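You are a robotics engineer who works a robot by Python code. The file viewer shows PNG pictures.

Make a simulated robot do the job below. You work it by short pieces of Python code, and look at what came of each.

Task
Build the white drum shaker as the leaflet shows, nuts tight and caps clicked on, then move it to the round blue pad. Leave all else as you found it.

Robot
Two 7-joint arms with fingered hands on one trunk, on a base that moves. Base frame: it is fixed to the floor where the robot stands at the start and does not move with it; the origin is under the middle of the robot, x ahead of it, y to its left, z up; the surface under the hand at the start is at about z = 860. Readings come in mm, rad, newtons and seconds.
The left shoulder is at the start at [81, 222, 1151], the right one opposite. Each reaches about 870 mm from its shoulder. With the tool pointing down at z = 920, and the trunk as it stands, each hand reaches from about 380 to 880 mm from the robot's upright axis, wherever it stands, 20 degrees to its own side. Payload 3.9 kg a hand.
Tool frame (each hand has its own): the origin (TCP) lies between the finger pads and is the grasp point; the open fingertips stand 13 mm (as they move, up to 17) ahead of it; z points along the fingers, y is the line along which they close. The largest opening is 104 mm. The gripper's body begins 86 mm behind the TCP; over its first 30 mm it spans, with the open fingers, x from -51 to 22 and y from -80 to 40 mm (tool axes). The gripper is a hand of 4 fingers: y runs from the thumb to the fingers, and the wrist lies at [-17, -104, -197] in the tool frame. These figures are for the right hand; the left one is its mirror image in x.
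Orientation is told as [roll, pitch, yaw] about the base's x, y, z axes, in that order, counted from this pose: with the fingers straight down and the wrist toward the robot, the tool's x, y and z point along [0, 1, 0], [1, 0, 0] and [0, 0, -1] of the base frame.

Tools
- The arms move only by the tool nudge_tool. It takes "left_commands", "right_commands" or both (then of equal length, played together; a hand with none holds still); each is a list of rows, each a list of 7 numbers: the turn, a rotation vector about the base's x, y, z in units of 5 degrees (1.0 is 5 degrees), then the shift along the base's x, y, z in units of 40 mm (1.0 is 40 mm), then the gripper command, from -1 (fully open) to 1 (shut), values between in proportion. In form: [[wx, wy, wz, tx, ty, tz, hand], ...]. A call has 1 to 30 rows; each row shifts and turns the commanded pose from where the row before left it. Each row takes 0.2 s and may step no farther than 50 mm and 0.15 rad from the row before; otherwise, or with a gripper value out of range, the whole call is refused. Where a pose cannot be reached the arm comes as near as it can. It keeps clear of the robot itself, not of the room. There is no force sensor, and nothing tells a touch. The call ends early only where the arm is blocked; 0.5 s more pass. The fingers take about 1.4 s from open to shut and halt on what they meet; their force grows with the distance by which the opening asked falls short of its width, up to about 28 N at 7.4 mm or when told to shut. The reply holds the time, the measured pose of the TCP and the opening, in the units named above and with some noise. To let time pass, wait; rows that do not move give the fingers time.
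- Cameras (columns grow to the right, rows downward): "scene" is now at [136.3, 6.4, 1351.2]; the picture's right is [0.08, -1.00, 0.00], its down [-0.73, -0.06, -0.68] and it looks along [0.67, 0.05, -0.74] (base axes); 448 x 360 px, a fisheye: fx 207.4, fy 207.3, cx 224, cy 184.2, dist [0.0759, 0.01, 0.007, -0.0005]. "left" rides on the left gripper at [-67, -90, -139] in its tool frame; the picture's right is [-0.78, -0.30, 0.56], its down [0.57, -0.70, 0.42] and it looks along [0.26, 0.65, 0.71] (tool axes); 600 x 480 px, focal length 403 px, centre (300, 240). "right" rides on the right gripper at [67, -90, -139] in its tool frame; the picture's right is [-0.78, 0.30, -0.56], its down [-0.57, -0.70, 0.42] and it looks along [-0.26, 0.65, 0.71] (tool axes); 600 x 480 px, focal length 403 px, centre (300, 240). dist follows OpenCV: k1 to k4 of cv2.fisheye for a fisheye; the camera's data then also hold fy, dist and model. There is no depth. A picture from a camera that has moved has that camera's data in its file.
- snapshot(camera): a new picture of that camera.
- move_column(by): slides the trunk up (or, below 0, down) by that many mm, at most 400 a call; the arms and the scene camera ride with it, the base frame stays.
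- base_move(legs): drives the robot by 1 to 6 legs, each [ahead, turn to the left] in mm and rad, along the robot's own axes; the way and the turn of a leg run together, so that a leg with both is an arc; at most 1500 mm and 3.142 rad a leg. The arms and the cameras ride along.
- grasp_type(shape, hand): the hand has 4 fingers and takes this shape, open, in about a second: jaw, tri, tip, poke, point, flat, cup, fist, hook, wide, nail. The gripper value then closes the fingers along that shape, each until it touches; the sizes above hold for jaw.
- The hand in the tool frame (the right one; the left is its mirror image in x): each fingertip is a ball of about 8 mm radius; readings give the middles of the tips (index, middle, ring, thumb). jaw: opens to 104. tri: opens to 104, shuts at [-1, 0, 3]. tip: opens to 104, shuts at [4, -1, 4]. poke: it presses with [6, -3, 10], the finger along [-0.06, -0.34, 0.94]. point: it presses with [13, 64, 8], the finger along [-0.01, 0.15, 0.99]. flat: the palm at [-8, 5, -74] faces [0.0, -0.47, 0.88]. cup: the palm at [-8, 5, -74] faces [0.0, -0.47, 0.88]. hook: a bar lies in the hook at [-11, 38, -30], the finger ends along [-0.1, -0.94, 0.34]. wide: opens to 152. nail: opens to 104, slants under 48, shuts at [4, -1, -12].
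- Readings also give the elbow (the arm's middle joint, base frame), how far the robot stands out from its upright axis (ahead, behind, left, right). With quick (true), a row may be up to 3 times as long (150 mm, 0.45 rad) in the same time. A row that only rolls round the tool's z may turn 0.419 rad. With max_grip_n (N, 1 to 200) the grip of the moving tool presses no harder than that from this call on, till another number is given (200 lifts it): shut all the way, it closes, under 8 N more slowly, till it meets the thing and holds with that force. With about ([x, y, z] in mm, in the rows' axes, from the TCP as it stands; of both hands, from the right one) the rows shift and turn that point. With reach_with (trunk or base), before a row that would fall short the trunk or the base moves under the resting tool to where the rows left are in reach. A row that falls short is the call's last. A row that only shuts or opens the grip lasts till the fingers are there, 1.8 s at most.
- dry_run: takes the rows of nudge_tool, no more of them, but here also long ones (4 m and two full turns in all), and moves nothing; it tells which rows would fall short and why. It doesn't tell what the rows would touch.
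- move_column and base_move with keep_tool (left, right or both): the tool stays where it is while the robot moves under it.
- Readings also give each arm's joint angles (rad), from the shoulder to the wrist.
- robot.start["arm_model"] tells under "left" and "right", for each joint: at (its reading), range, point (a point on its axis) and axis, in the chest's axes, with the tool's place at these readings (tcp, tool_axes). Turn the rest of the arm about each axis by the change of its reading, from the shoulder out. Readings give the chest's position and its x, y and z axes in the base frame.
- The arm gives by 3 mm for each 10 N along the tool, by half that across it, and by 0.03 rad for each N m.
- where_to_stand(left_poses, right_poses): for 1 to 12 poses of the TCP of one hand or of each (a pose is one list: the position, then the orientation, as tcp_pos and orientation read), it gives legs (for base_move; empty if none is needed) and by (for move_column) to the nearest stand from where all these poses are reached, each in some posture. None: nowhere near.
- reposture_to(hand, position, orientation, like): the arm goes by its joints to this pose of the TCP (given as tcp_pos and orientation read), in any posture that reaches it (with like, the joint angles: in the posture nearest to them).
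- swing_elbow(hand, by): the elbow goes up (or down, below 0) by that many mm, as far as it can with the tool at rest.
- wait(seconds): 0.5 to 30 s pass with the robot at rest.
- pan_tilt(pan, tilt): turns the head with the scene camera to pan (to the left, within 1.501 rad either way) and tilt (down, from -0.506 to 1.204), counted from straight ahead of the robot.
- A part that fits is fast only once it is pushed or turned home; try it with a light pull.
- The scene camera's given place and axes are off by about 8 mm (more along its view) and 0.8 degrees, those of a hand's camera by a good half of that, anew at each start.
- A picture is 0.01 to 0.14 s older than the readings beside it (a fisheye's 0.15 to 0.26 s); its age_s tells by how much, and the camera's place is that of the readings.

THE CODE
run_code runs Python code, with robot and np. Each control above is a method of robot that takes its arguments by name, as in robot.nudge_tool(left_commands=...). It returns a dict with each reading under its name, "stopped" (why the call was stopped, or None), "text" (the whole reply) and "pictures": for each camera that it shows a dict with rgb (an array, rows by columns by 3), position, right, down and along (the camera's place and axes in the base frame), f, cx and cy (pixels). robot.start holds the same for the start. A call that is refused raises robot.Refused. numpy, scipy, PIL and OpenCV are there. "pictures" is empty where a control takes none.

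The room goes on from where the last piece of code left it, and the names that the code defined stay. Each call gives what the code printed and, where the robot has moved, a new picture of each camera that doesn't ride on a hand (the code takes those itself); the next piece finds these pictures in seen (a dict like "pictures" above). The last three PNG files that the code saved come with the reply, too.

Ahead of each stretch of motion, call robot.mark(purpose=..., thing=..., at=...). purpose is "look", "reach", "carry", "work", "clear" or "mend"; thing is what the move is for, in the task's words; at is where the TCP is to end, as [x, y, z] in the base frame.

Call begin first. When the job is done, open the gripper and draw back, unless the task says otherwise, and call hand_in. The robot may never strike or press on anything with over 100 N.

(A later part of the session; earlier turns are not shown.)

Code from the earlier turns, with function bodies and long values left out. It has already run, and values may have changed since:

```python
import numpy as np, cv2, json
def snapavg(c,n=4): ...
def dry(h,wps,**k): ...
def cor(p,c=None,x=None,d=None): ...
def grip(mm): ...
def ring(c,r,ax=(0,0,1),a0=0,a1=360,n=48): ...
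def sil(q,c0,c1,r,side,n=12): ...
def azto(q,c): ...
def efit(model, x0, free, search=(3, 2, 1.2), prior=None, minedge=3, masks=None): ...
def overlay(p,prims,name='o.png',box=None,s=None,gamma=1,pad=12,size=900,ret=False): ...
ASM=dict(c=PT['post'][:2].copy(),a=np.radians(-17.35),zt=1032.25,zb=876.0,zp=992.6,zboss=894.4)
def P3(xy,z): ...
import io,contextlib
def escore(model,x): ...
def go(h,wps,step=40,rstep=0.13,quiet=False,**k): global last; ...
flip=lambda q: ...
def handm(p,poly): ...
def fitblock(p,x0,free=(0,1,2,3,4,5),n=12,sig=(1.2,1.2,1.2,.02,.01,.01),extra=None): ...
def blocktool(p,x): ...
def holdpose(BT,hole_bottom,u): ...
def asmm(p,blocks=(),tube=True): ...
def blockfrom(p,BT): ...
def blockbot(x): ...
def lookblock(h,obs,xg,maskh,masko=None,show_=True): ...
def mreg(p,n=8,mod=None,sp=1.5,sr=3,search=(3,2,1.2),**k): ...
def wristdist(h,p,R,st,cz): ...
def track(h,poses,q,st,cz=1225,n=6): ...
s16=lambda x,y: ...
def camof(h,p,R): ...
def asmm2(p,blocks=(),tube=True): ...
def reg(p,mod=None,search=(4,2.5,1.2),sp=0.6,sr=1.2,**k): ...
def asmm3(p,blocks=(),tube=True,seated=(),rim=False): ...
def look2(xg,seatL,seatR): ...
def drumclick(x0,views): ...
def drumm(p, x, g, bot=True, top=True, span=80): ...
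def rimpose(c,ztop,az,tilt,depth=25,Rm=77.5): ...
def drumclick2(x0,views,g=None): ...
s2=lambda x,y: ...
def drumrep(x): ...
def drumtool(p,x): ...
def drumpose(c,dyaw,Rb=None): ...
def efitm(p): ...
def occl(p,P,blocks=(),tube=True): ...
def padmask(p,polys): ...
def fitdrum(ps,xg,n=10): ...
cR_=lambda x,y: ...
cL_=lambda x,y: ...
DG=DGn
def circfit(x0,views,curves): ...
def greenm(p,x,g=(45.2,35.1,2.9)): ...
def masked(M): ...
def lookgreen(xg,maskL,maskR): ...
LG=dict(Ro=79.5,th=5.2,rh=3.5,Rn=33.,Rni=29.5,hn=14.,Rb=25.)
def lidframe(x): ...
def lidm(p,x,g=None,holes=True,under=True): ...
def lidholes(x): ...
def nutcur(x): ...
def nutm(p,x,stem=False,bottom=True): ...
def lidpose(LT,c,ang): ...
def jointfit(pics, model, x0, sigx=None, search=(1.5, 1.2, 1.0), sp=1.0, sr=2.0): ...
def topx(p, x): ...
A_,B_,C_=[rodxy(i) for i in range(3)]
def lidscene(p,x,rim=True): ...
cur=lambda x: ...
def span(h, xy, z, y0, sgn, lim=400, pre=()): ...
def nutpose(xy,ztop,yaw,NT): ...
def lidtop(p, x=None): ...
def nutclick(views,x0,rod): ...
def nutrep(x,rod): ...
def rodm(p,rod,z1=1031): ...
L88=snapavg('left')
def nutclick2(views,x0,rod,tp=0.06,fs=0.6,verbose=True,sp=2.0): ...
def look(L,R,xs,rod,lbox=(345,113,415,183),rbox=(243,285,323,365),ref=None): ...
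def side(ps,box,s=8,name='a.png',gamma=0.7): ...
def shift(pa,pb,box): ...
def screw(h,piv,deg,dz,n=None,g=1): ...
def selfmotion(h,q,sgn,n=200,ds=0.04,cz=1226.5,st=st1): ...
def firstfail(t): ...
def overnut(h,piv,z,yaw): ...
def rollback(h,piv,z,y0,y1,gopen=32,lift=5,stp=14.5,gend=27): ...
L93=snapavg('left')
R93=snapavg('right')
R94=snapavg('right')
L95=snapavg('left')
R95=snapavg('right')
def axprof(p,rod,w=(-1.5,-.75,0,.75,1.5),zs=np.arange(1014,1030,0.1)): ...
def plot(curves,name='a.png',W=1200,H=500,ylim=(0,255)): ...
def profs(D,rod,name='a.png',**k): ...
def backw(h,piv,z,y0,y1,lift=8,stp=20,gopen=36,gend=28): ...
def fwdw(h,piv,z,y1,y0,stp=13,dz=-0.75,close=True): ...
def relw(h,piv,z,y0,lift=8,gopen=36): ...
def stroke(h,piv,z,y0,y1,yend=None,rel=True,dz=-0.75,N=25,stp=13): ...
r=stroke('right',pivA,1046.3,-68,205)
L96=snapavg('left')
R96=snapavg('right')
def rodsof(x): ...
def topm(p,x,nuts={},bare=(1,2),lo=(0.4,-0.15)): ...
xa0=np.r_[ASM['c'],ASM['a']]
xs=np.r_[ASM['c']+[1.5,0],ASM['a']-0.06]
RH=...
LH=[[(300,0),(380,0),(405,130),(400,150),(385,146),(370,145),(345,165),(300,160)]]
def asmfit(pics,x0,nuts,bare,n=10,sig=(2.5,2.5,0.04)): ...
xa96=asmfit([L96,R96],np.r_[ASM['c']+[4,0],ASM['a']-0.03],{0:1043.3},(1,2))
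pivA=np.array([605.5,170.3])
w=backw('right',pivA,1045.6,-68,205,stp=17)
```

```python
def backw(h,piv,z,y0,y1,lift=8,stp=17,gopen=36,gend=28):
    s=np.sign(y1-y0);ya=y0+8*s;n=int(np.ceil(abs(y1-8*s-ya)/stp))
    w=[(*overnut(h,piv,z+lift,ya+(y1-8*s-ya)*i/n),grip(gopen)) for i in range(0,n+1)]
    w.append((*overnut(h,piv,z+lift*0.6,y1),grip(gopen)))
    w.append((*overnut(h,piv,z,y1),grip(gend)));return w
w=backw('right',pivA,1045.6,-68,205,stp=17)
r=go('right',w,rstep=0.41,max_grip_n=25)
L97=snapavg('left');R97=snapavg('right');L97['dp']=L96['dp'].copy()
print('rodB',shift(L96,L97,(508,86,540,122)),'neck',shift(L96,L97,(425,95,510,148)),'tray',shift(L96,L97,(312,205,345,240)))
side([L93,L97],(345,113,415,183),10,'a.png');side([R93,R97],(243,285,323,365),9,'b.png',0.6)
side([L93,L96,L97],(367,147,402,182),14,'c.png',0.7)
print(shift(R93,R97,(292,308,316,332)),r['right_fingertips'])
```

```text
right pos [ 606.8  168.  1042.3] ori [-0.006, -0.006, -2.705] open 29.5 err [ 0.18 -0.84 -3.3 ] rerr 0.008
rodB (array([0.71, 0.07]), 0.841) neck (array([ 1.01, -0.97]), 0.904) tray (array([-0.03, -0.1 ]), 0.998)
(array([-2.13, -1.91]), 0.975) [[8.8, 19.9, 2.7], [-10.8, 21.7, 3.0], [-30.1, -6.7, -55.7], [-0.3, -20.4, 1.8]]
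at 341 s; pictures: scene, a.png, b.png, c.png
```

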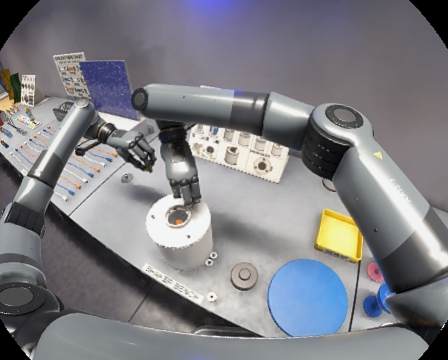

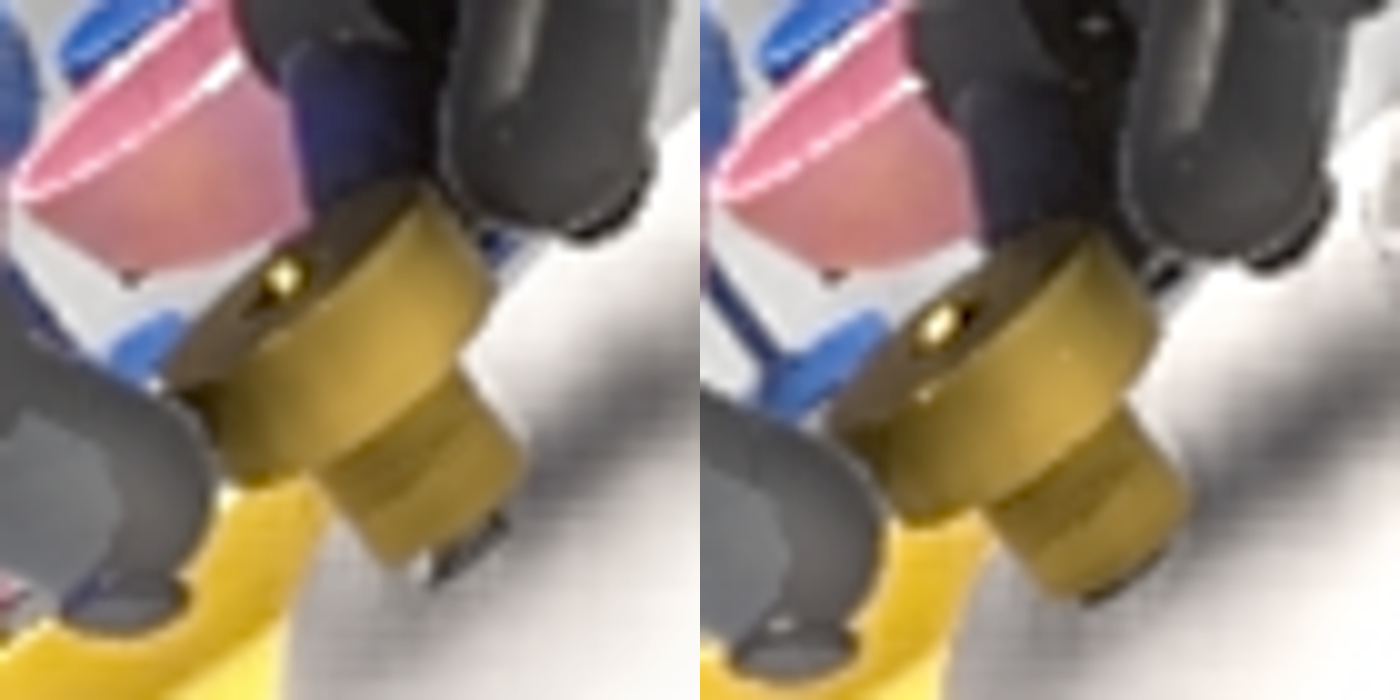

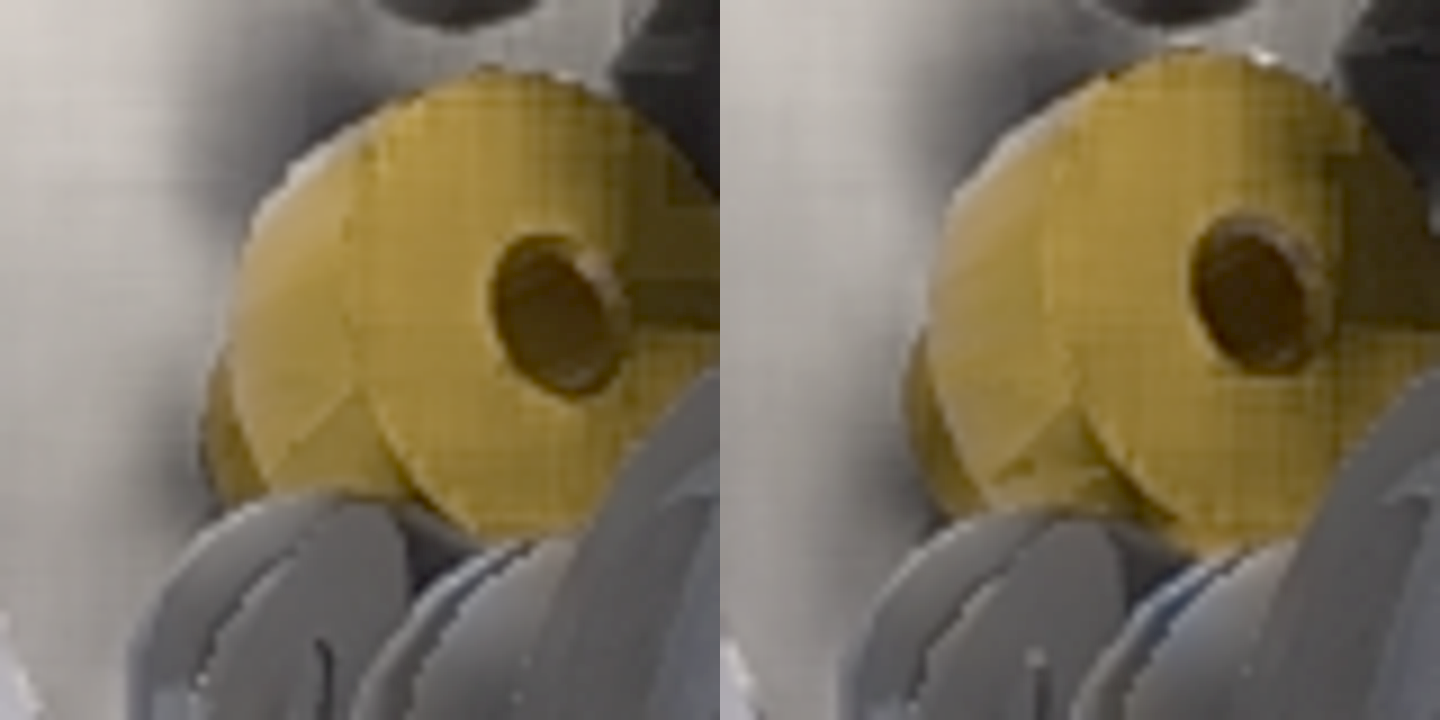

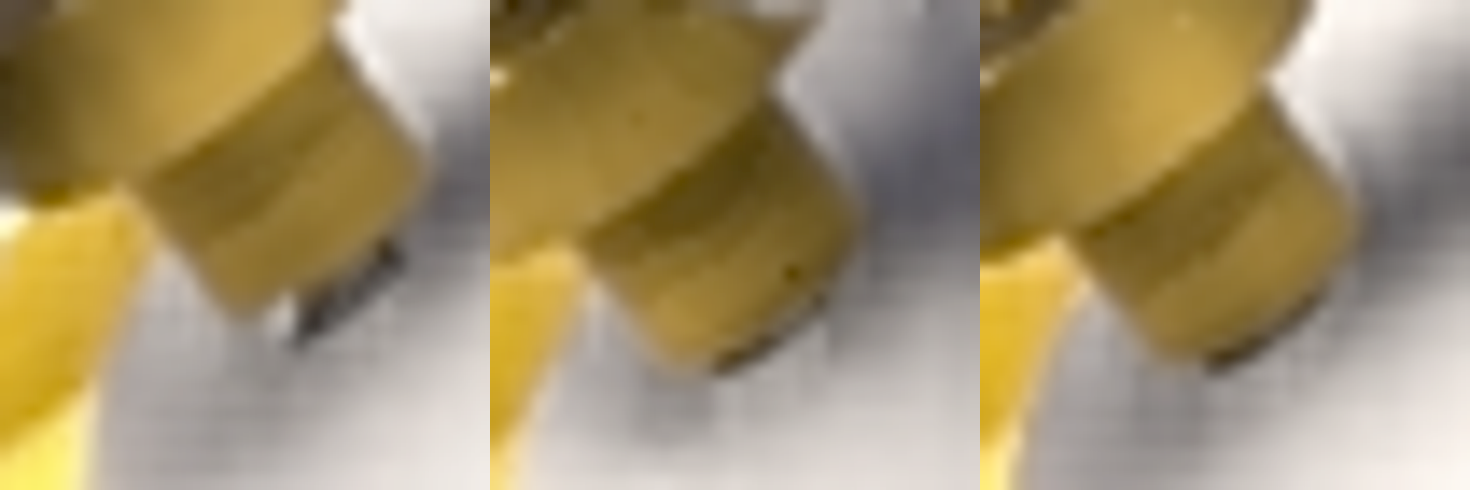

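```python
w=fwdw('right',pivA,1045.6,205,20,stp=9.5,dz=-0.5)
print(firstfail(dry('right',w+fwdw('right',pivA,1045.1,20,-68,stp=10,dz=-0.25,close=False),rstep=0.42)))
r=go('right',w,rstep=0.41,max_grip_n=25)
L98=snapavg('left');R98=snapavg('right');L98['dp']=L96['dp'].copy()
def moved(La,Lb):print('rodB',shift(La,Lb,(508,86,540,122)),'rodC',shift(La,Lb,(476,58,496,78)),'neck',shift(La,Lb,(425,95,510,148)),'edge',shift(La,Lb,(364,180,410,214)),'tray',shift(La,Lb,(312,205,345,240)))
moved(L97,L98)
side([L97,L98],(345,113,415,183),10,'a.png');side([R94,R98],(243,285,323,365),9,'b.png',0.6)
side([L96,L97,L98],(367,147,402,182),14,'c.png',0.7)
print(r['right_fingertips'])
```

```text
None
right pos [ 603.7  171.7 1041.8] ori [-0.001, -0.002, 0.349] open 14.7 err [-0.81 -0.15 -3.3 ] rerr 0.002
rodB (array([-1.12,  0.92]), 0.98) rodC (array([-0.64,  0.83]), 0.939) neck (array([0.23, 0.24]), 0.969) edge (array([-0.77,  0.73]), 0.965) tray (array([-0.05,  0.18]), 0.998)
[[8.2, 14.4, 2.8], [-11.5, 14.1, 3.7], [-29.8, -3.9, -64.0], [-0.7, -16.8, 1.9]]
at 347 s; pictures: scene, a.png, b.png, c.png
```

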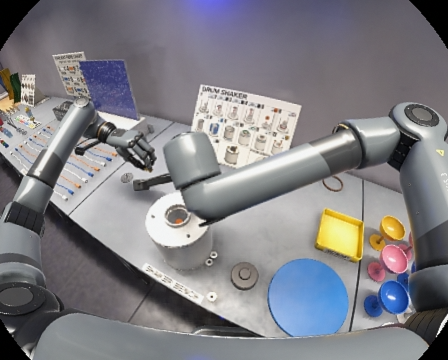

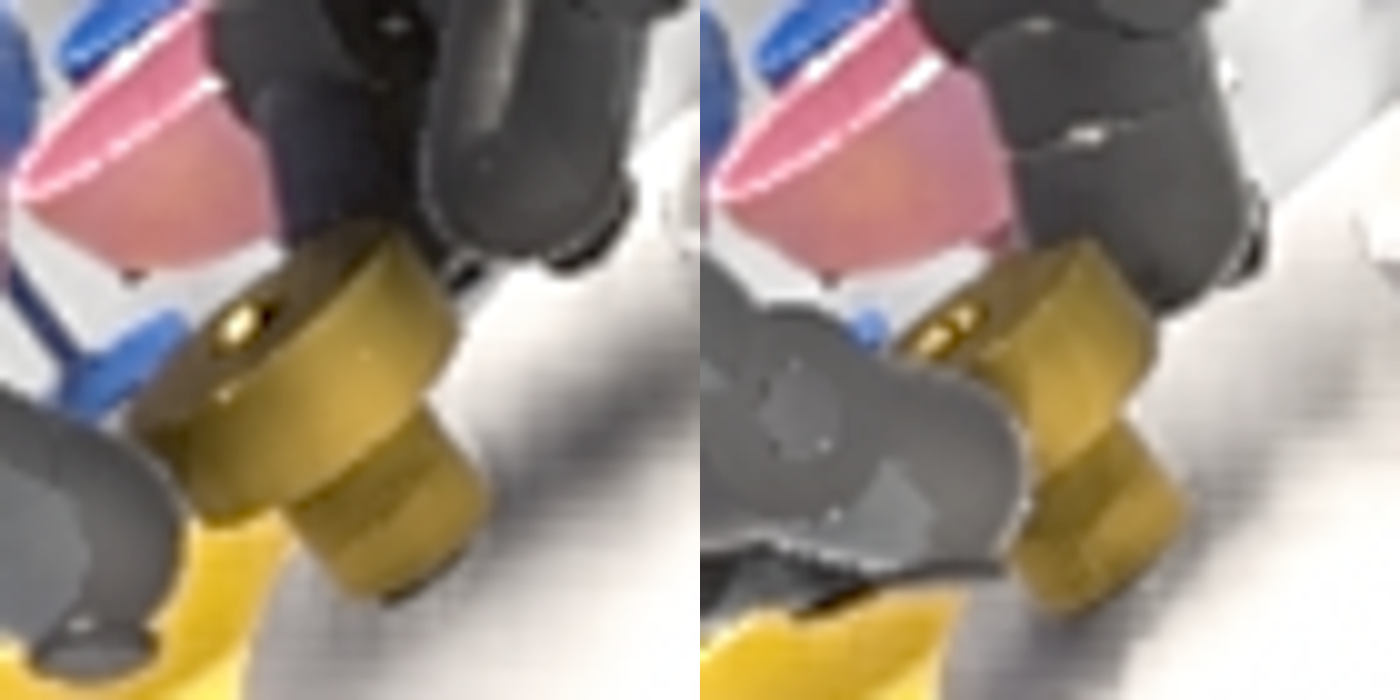

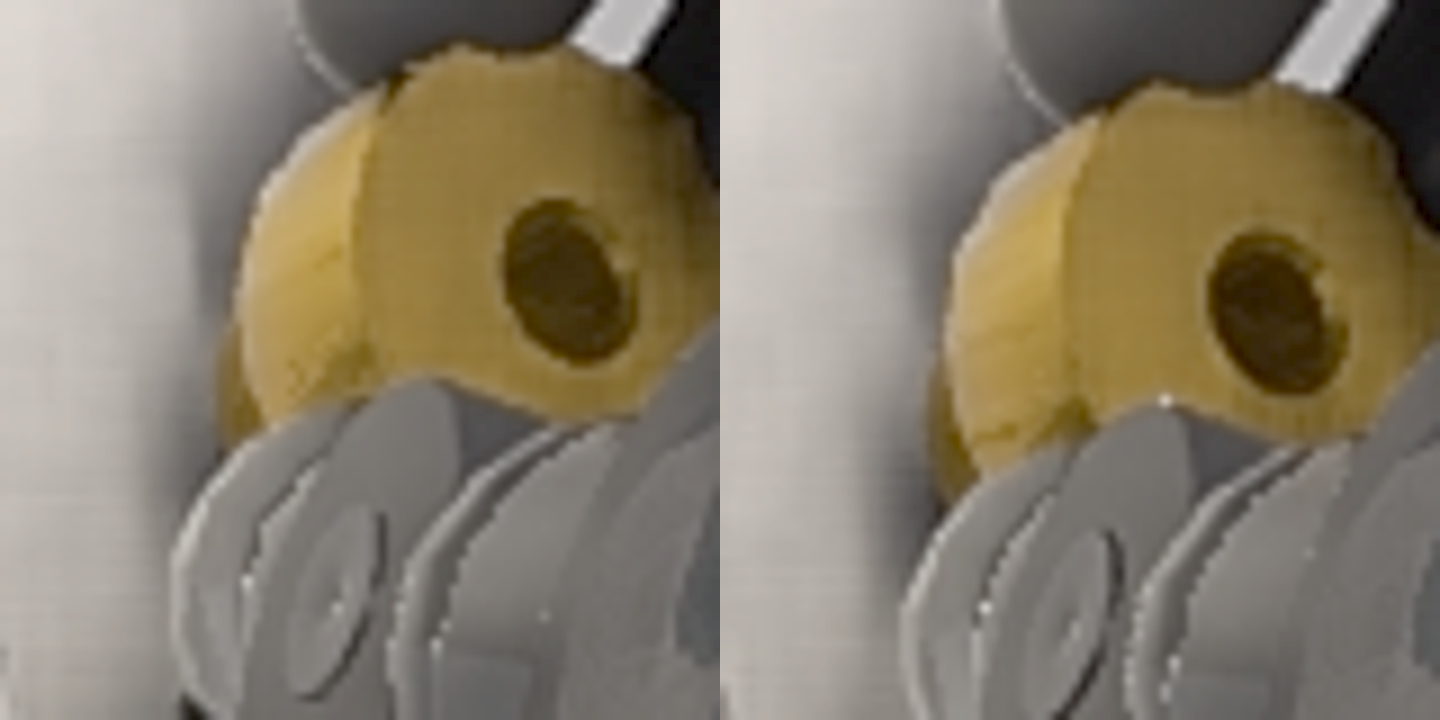

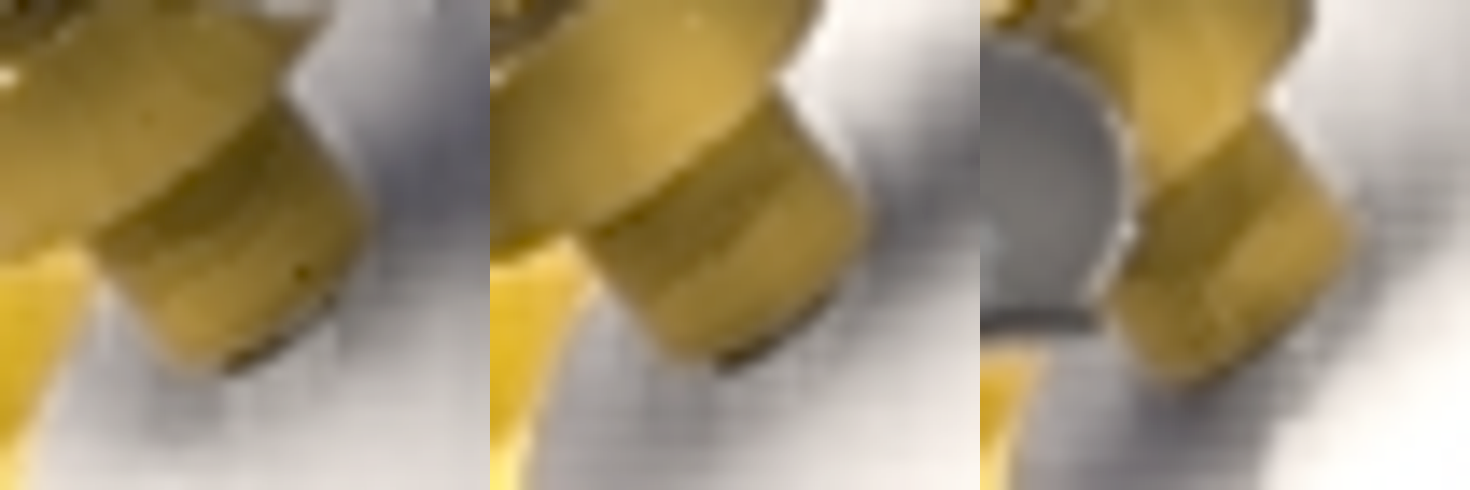

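```python
r=go('right',fwdw('right',pivA,1045.1,20,-68,stp=9,dz=-0.25,close=False)+relw('right',pivA,1044.85,-68),rstep=0.41,max_grip_n=25)
L99=snapavg('left');moved(L97,L99)
if np.abs(shift(L97,L99,(364,180,410,214))[0]).max()<2.5:
    r=go('right',backw('right',pivA,1045.0,-68,205,stp=17),rstep=0.41,max_grip_n=25)
L100=snapavg('left');R100=snapavg('right');L100['dp']=L96['dp'].copy()
moved(L97,L100);print('nut L',shift(L97,L100,(366,146,392,172)),'nut R',shift(R97,R100,(290,306,314,330)))
side([L97,L100],(345,113,415,183),10,'a.png');side([R97,R100],(243,285,323,365),9,'b.png',0.6)
side([L97,L99,L100],(367,147,402,182),14,'c.png',0.7)
```

```text
right pos [ 607.3  171.5 1050.9] ori [-0.004, -0.002, -1.183] open 36.8 err [ 0.28  0.15 -1.95] rerr 0.006
rodB (array([-0.96,  1.1 ]), 0.825) rodC (array([-0.7 ,  1.15]), 0.726) neck (array([-0.18,  1.01]), 0.904) edge (array([-0.45,  0.65]), 0.884) tray (array([0.12, 0.39]), 0.995)
right pos [ 605.5  168.  1041.7] ori [-0.005, -0.003, -2.7] open 31.0 err [-1.12 -0.84 -3.3 ] rerr 0.008
rodB (array([0.04, 0.01]), 0.993) rodC (array([-0.08,  0.07]), 0.989) neck (array([0.07, 0.06]), 0.996) edge (array([0.04, 0.04]), 0.996) tray (array([0.  , 0.01]), 0.999)
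nut L (array([0.39, 0.69]), 0.939) nut R (array([-0.76,  0.11]), 0.983)
at 355 s; pictures: scene, a.png, b.png, c.png
```

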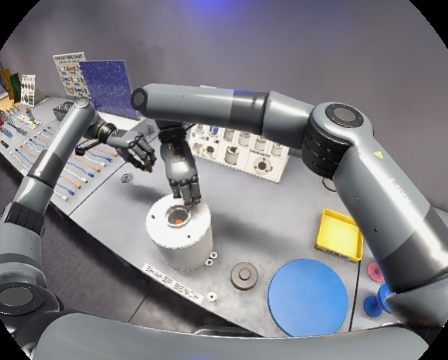

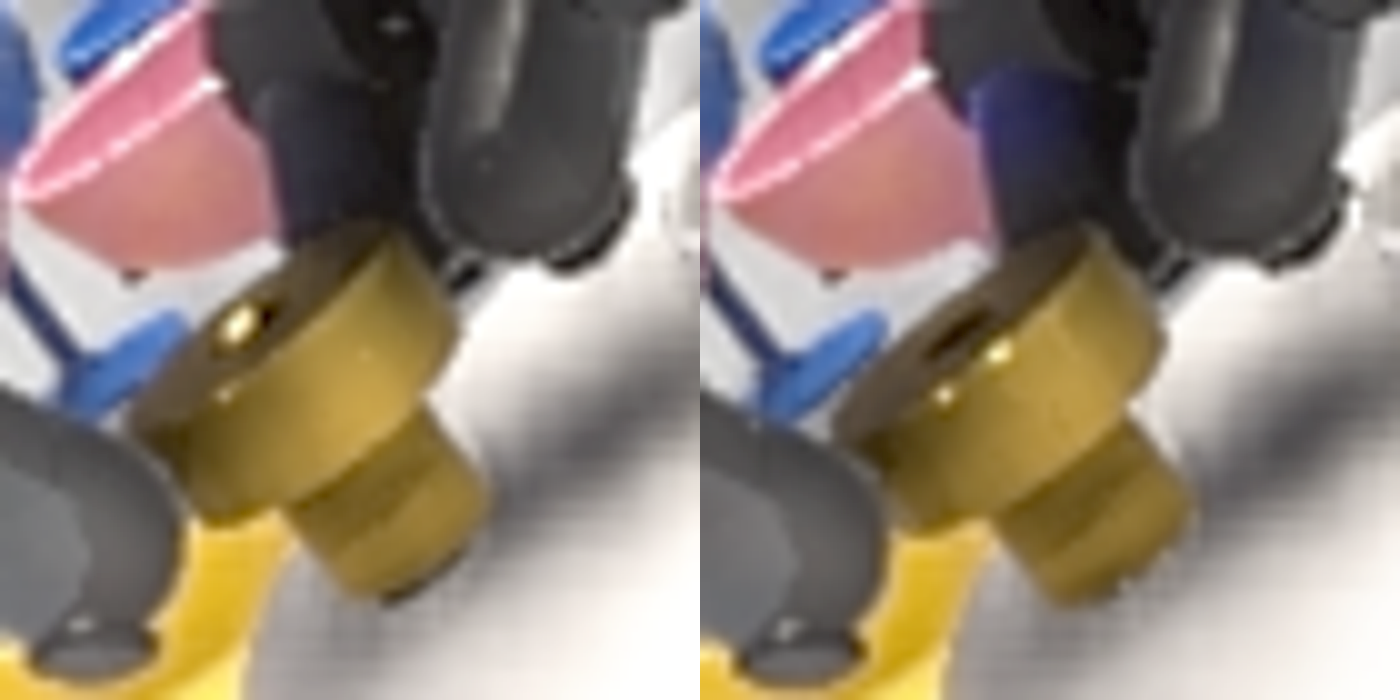

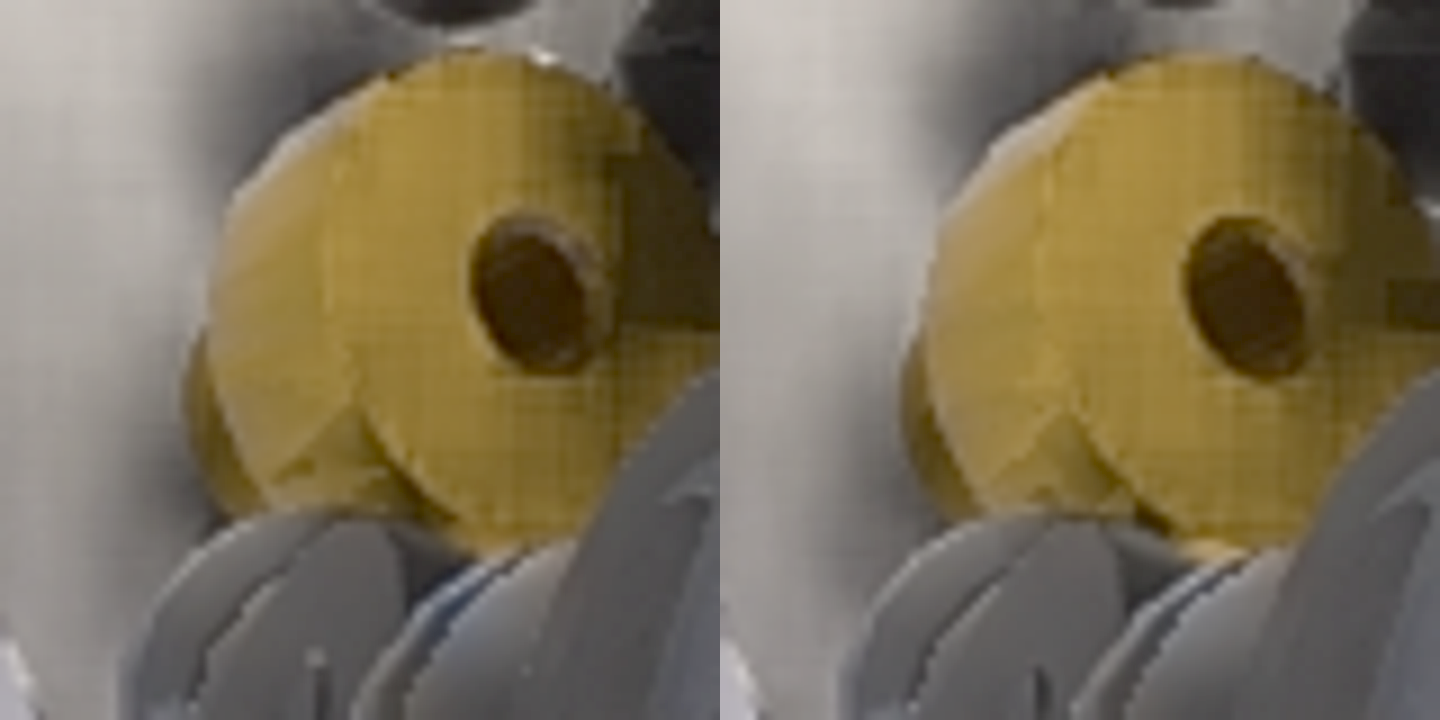

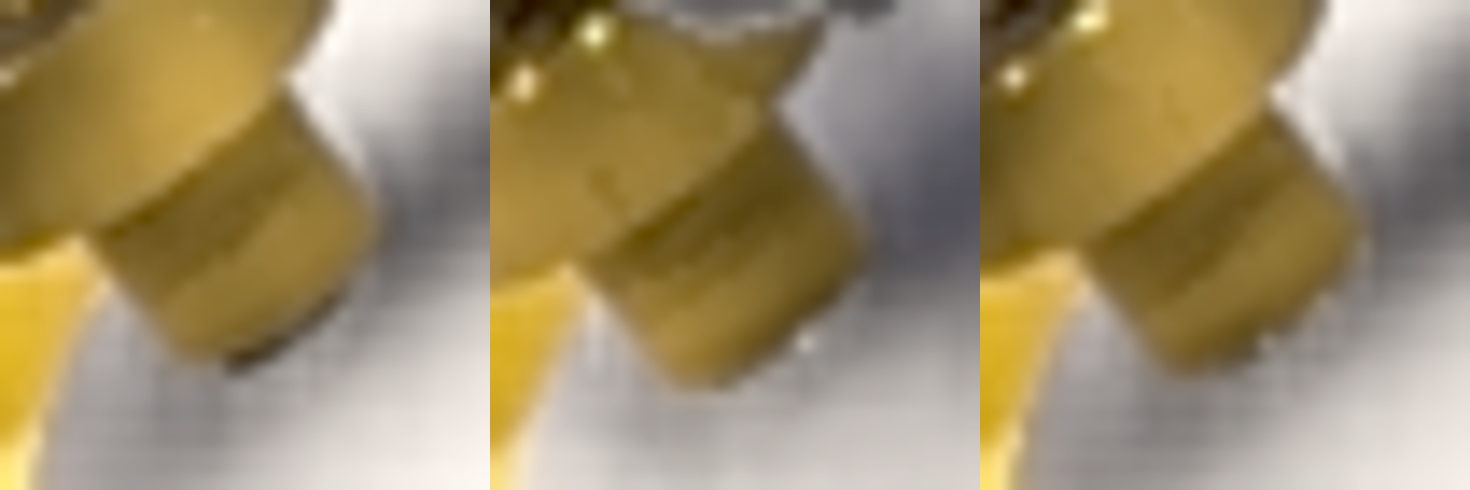

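```python
r=go('right',fwdw('right',pivA,1045.0,205,20,stp=9.5,dz=-0.4),rstep=0.41,max_grip_n=25)
L101=snapavg('left');R101=snapavg('right')
moved(L98,L101);print('nut L',shift(L98,L101,(378,140,394,172)),'nut R',shift(R98,R101,(290,306,314,330)),r['right_fingertips'])
side([L98,L101],(345,113,415,183),10,'a.png');side([R98,R101],(243,285,323,365),9,'b.png',0.6)
```

```text
right pos [ 605.3  172.2 1043.5] ori [0.002, -0.006, 0.354] open 15.0 err [ 0.79  0.35 -1.1 ] rerr 0.008
rodB (array([ 1.37, -0.26]), 0.97) rodC (array([ 0.67, -0.26]), 0.944) neck (array([0.45, 0.3 ]), 0.983) edge (array([ 0.29, -0.04]), 0.993) tray (array([-0.03,  0.  ]), 0.999)
nut L (array([ 0.75, -0.39]), 0.959) nut R (array([-2.59, -0.84]), 0.977) [[7.7, 14.3, 4.3], [-11.1, 15.0, 2.5], [-29.6, -4.6, -63.8], [-0.3, -17.7, 2.2]]
at 361 s; pictures: scene, a.png, b.png
```

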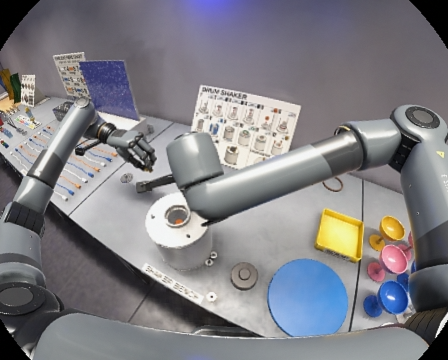

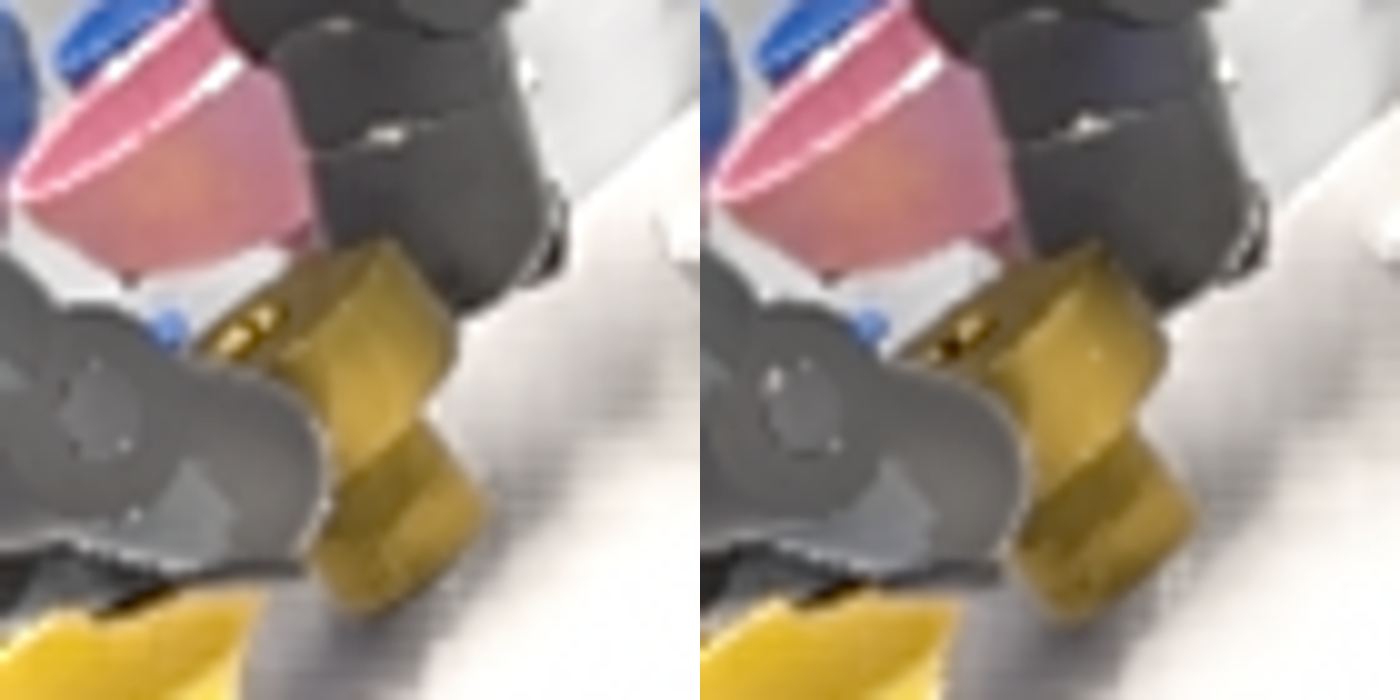

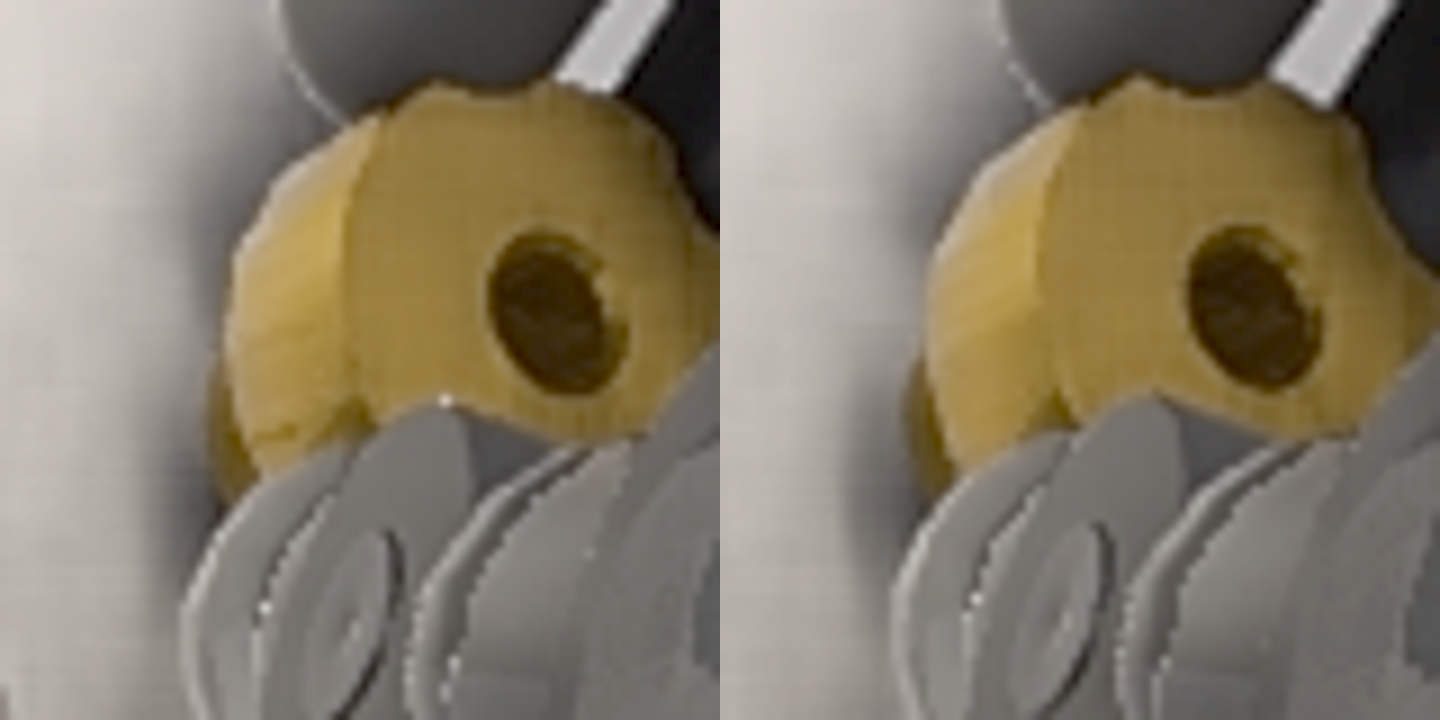

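```python
r=go('right',fwdw('right',pivA,1044.6,20,-68,stp=9,dz=-0.2,close=False)+relw('right',pivA,1044.4,-68),rstep=0.41,max_grip_n=25)
L102=snapavg('left');R102=snapavg('right');moved(L99,L102);print('nut L',shift(L99,L102,(364,152,392,174)))
side([L99,L102],(355,135,405,185),14,'a.png',0.7);side([R96,R102],(243,285,323,365),9,'b.png',0.6)
```

```text
right pos [ 605.8  171.8 1050.6] ori [0.001, 0.001, -1.186] open 36.5 err [-1.22  0.45 -1.8 ] rerr 0.002
rodB (array([ 0.34, -0.21]), 0.978) rodC (array([ 0.15, -0.1 ]), 0.976) neck (array([0.09, 0.07]), 0.996) edge (array([0.03, 0.03]), 0.998) tray (array([0.01, 0.05]), 0.999)
nut L (array([0.62, 0.59]), 0.965)
at 364 s; pictures: scene, a.png, b.png
```

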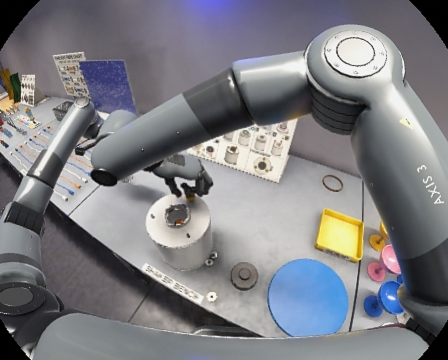

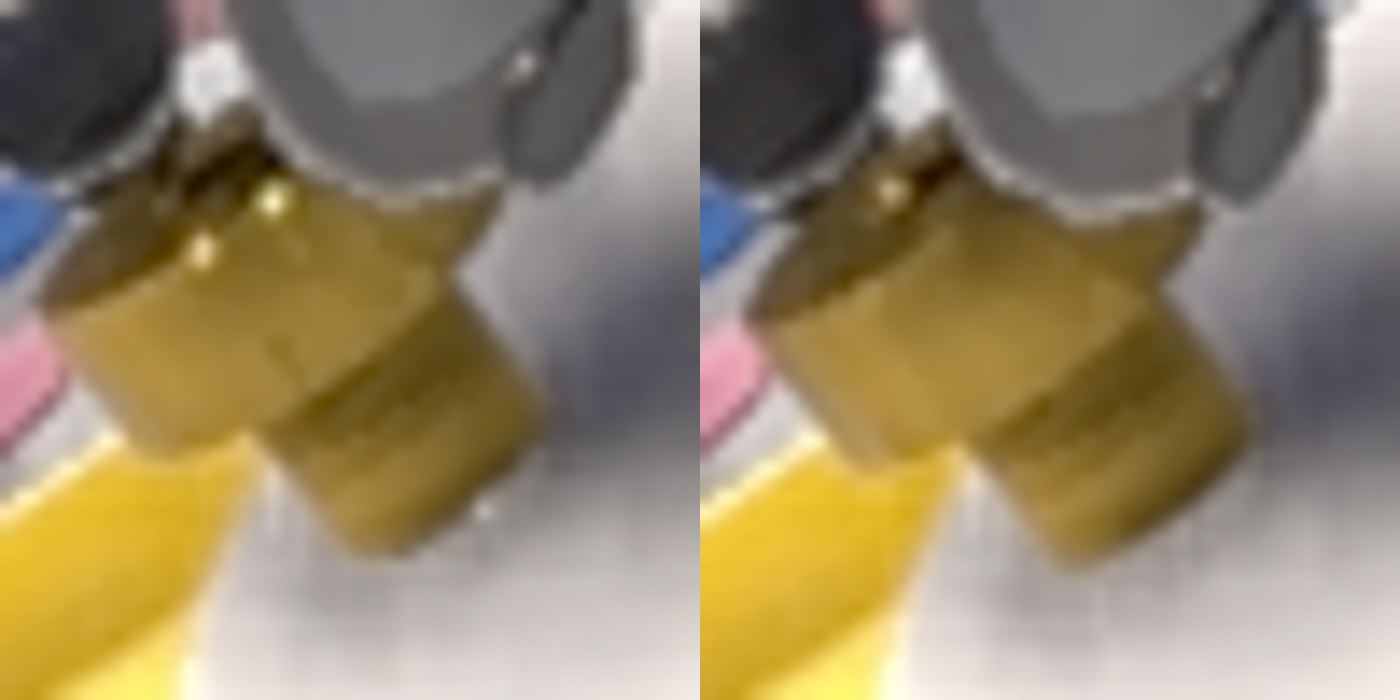

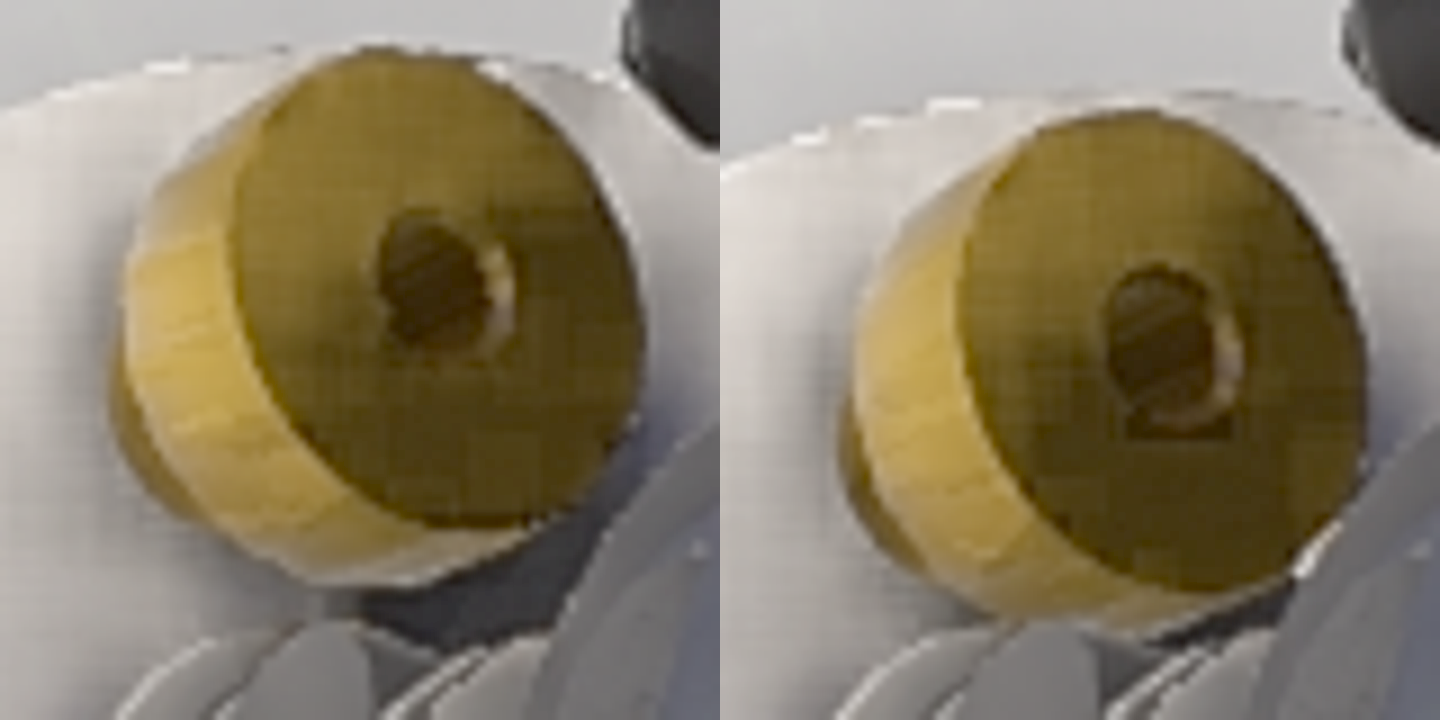

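```python
r=go('right',backw('right',pivA,1044.4,-68,205,stp=17),rstep=0.41,max_grip_n=28)
L103=snapavg('left');R103=snapavg('right');print('nut L',shift(L100,L103,(366,146,392,172)))
r=go('right',fwdw('right',pivA,1044.4,205,20,stp=9.5,dz=-0.4),rstep=0.41,max_grip_n=28)
L104=snapavg('left');R104=snapavg('right')
moved(L101,L104);print('nut L',shift(L101,L104,(378,152,394,174)),'nut R',shift(R101,R104,(290,306,314,330)),r['right_fingertips'])
side([L101,L104],(345,113,415,183),10,'a.png');side([R103,R104],(243,285,323,365),9,'b.png',0.6)
```

```text
right pos [ 606.5  169.6 1043.3] ori [-0.009, -0.005, -2.705] open 29.7 err [-0.12  0.76 -1.1 ] rerr 0.010
nut L (array([0.59, 0.69]), 0.955)
right pos [ 602.9  172.1 1042.4] ori [0.0, 0.001, 0.354] open 14.8 err [-1.61  0.25 -1.6 ] rerr 0.005
rodB (array([ 0.57, -0.  ]), 0.958) rodC (array([ 0.17, -0.16]), 0.986) neck (array([0.14, 0.09]), 0.995) edge (array([ 0.11, -0.07]), 0.996) tray (array([-0.05, -0.14]), 0.999)
nut L (array([0.78, 0.25]), 0.972) nut R (array([-1.03, -0.97]), 0.988) [[8.1, 14.4, 3.5], [-11.5, 15.1, 3.3], [-30.2, -4.1, -65.3], [-0.1, -17.1, 2.2]]
at 374 s; pictures: scene, a.png, b.png
```

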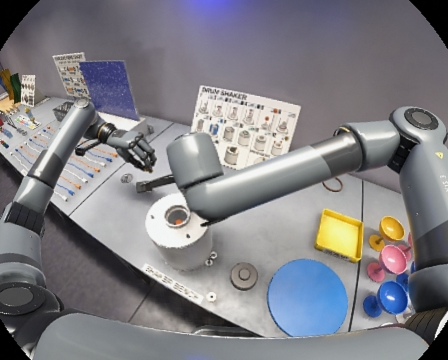

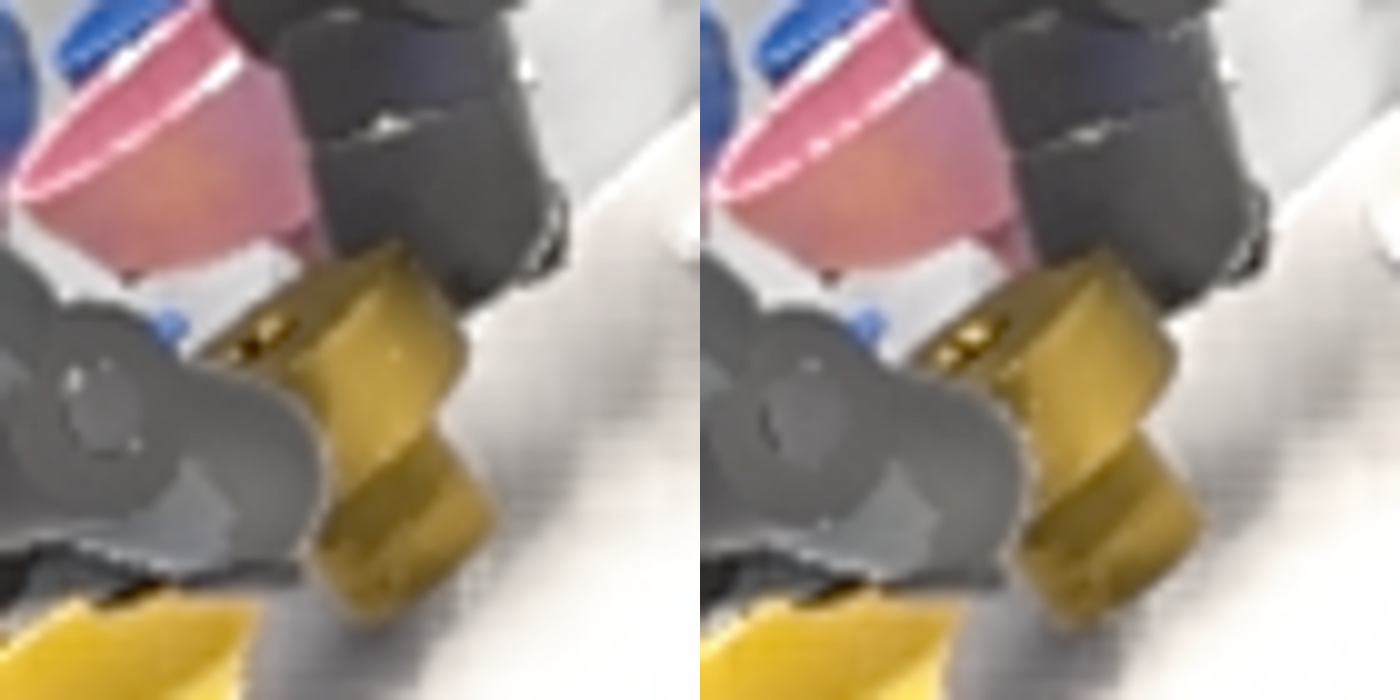

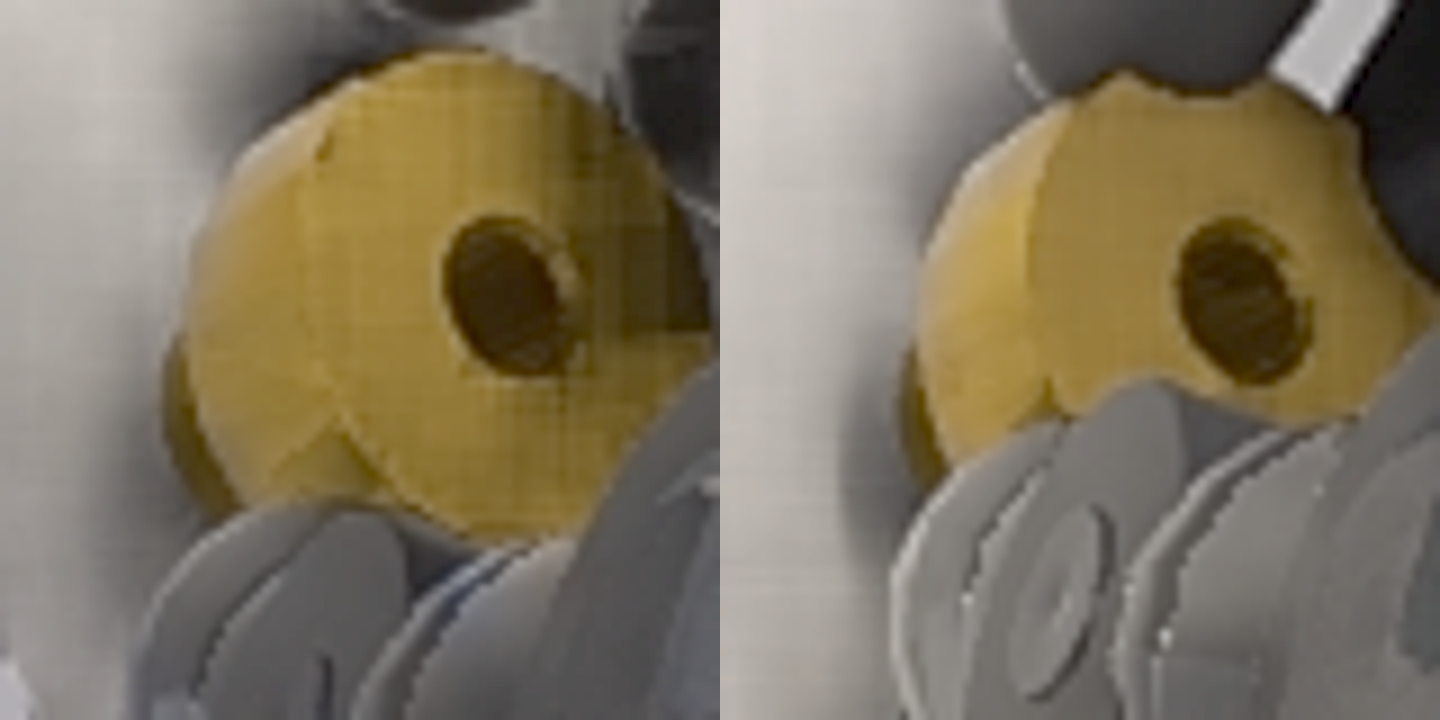

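```python
r=go('right',fwdw('right',pivA,1044.0,20,-68,stp=9,dz=-0.4,close=False),rstep=0.41,max_grip_n=28)
L105=snapavg('left');R105=snapavg('right');moved(L102,L105);print('nut L',shift(L102,L105,(368,162,394,176)),r['right_fingertips'])
side([L102,L105],(355,135,405,185),14,'a.png',0.7);side([R104,R105],(243,285,323,365),9,'b.png',0.6)
```

```text
right pos [ 605.2  171.4 1041.9] ori [-0.002, 0.002, -1.187] open 14.6 err [-1.82  0.05 -1.7 ] rerr 0.003
rodB (array([ 0.26, -1.  ]), 0.971) rodC (array([ 0.03, -0.62]), 0.954) neck (array([-0.62,  0.11]), 0.982) edge (array([ 0.02, -0.32]), 0.989) tray (array([-0.2 , -0.33]), 0.996)
nut L (array([ 0.89, -0.99]), 0.84) [[8.1, 14.4, 3.5], [-11.5, 15.1, 3.3], [-30.2, -4.1, -65.3], [-0.1, -17.1, 2.2]]
at 377 s; pictures: scene, a.png, b.png
```

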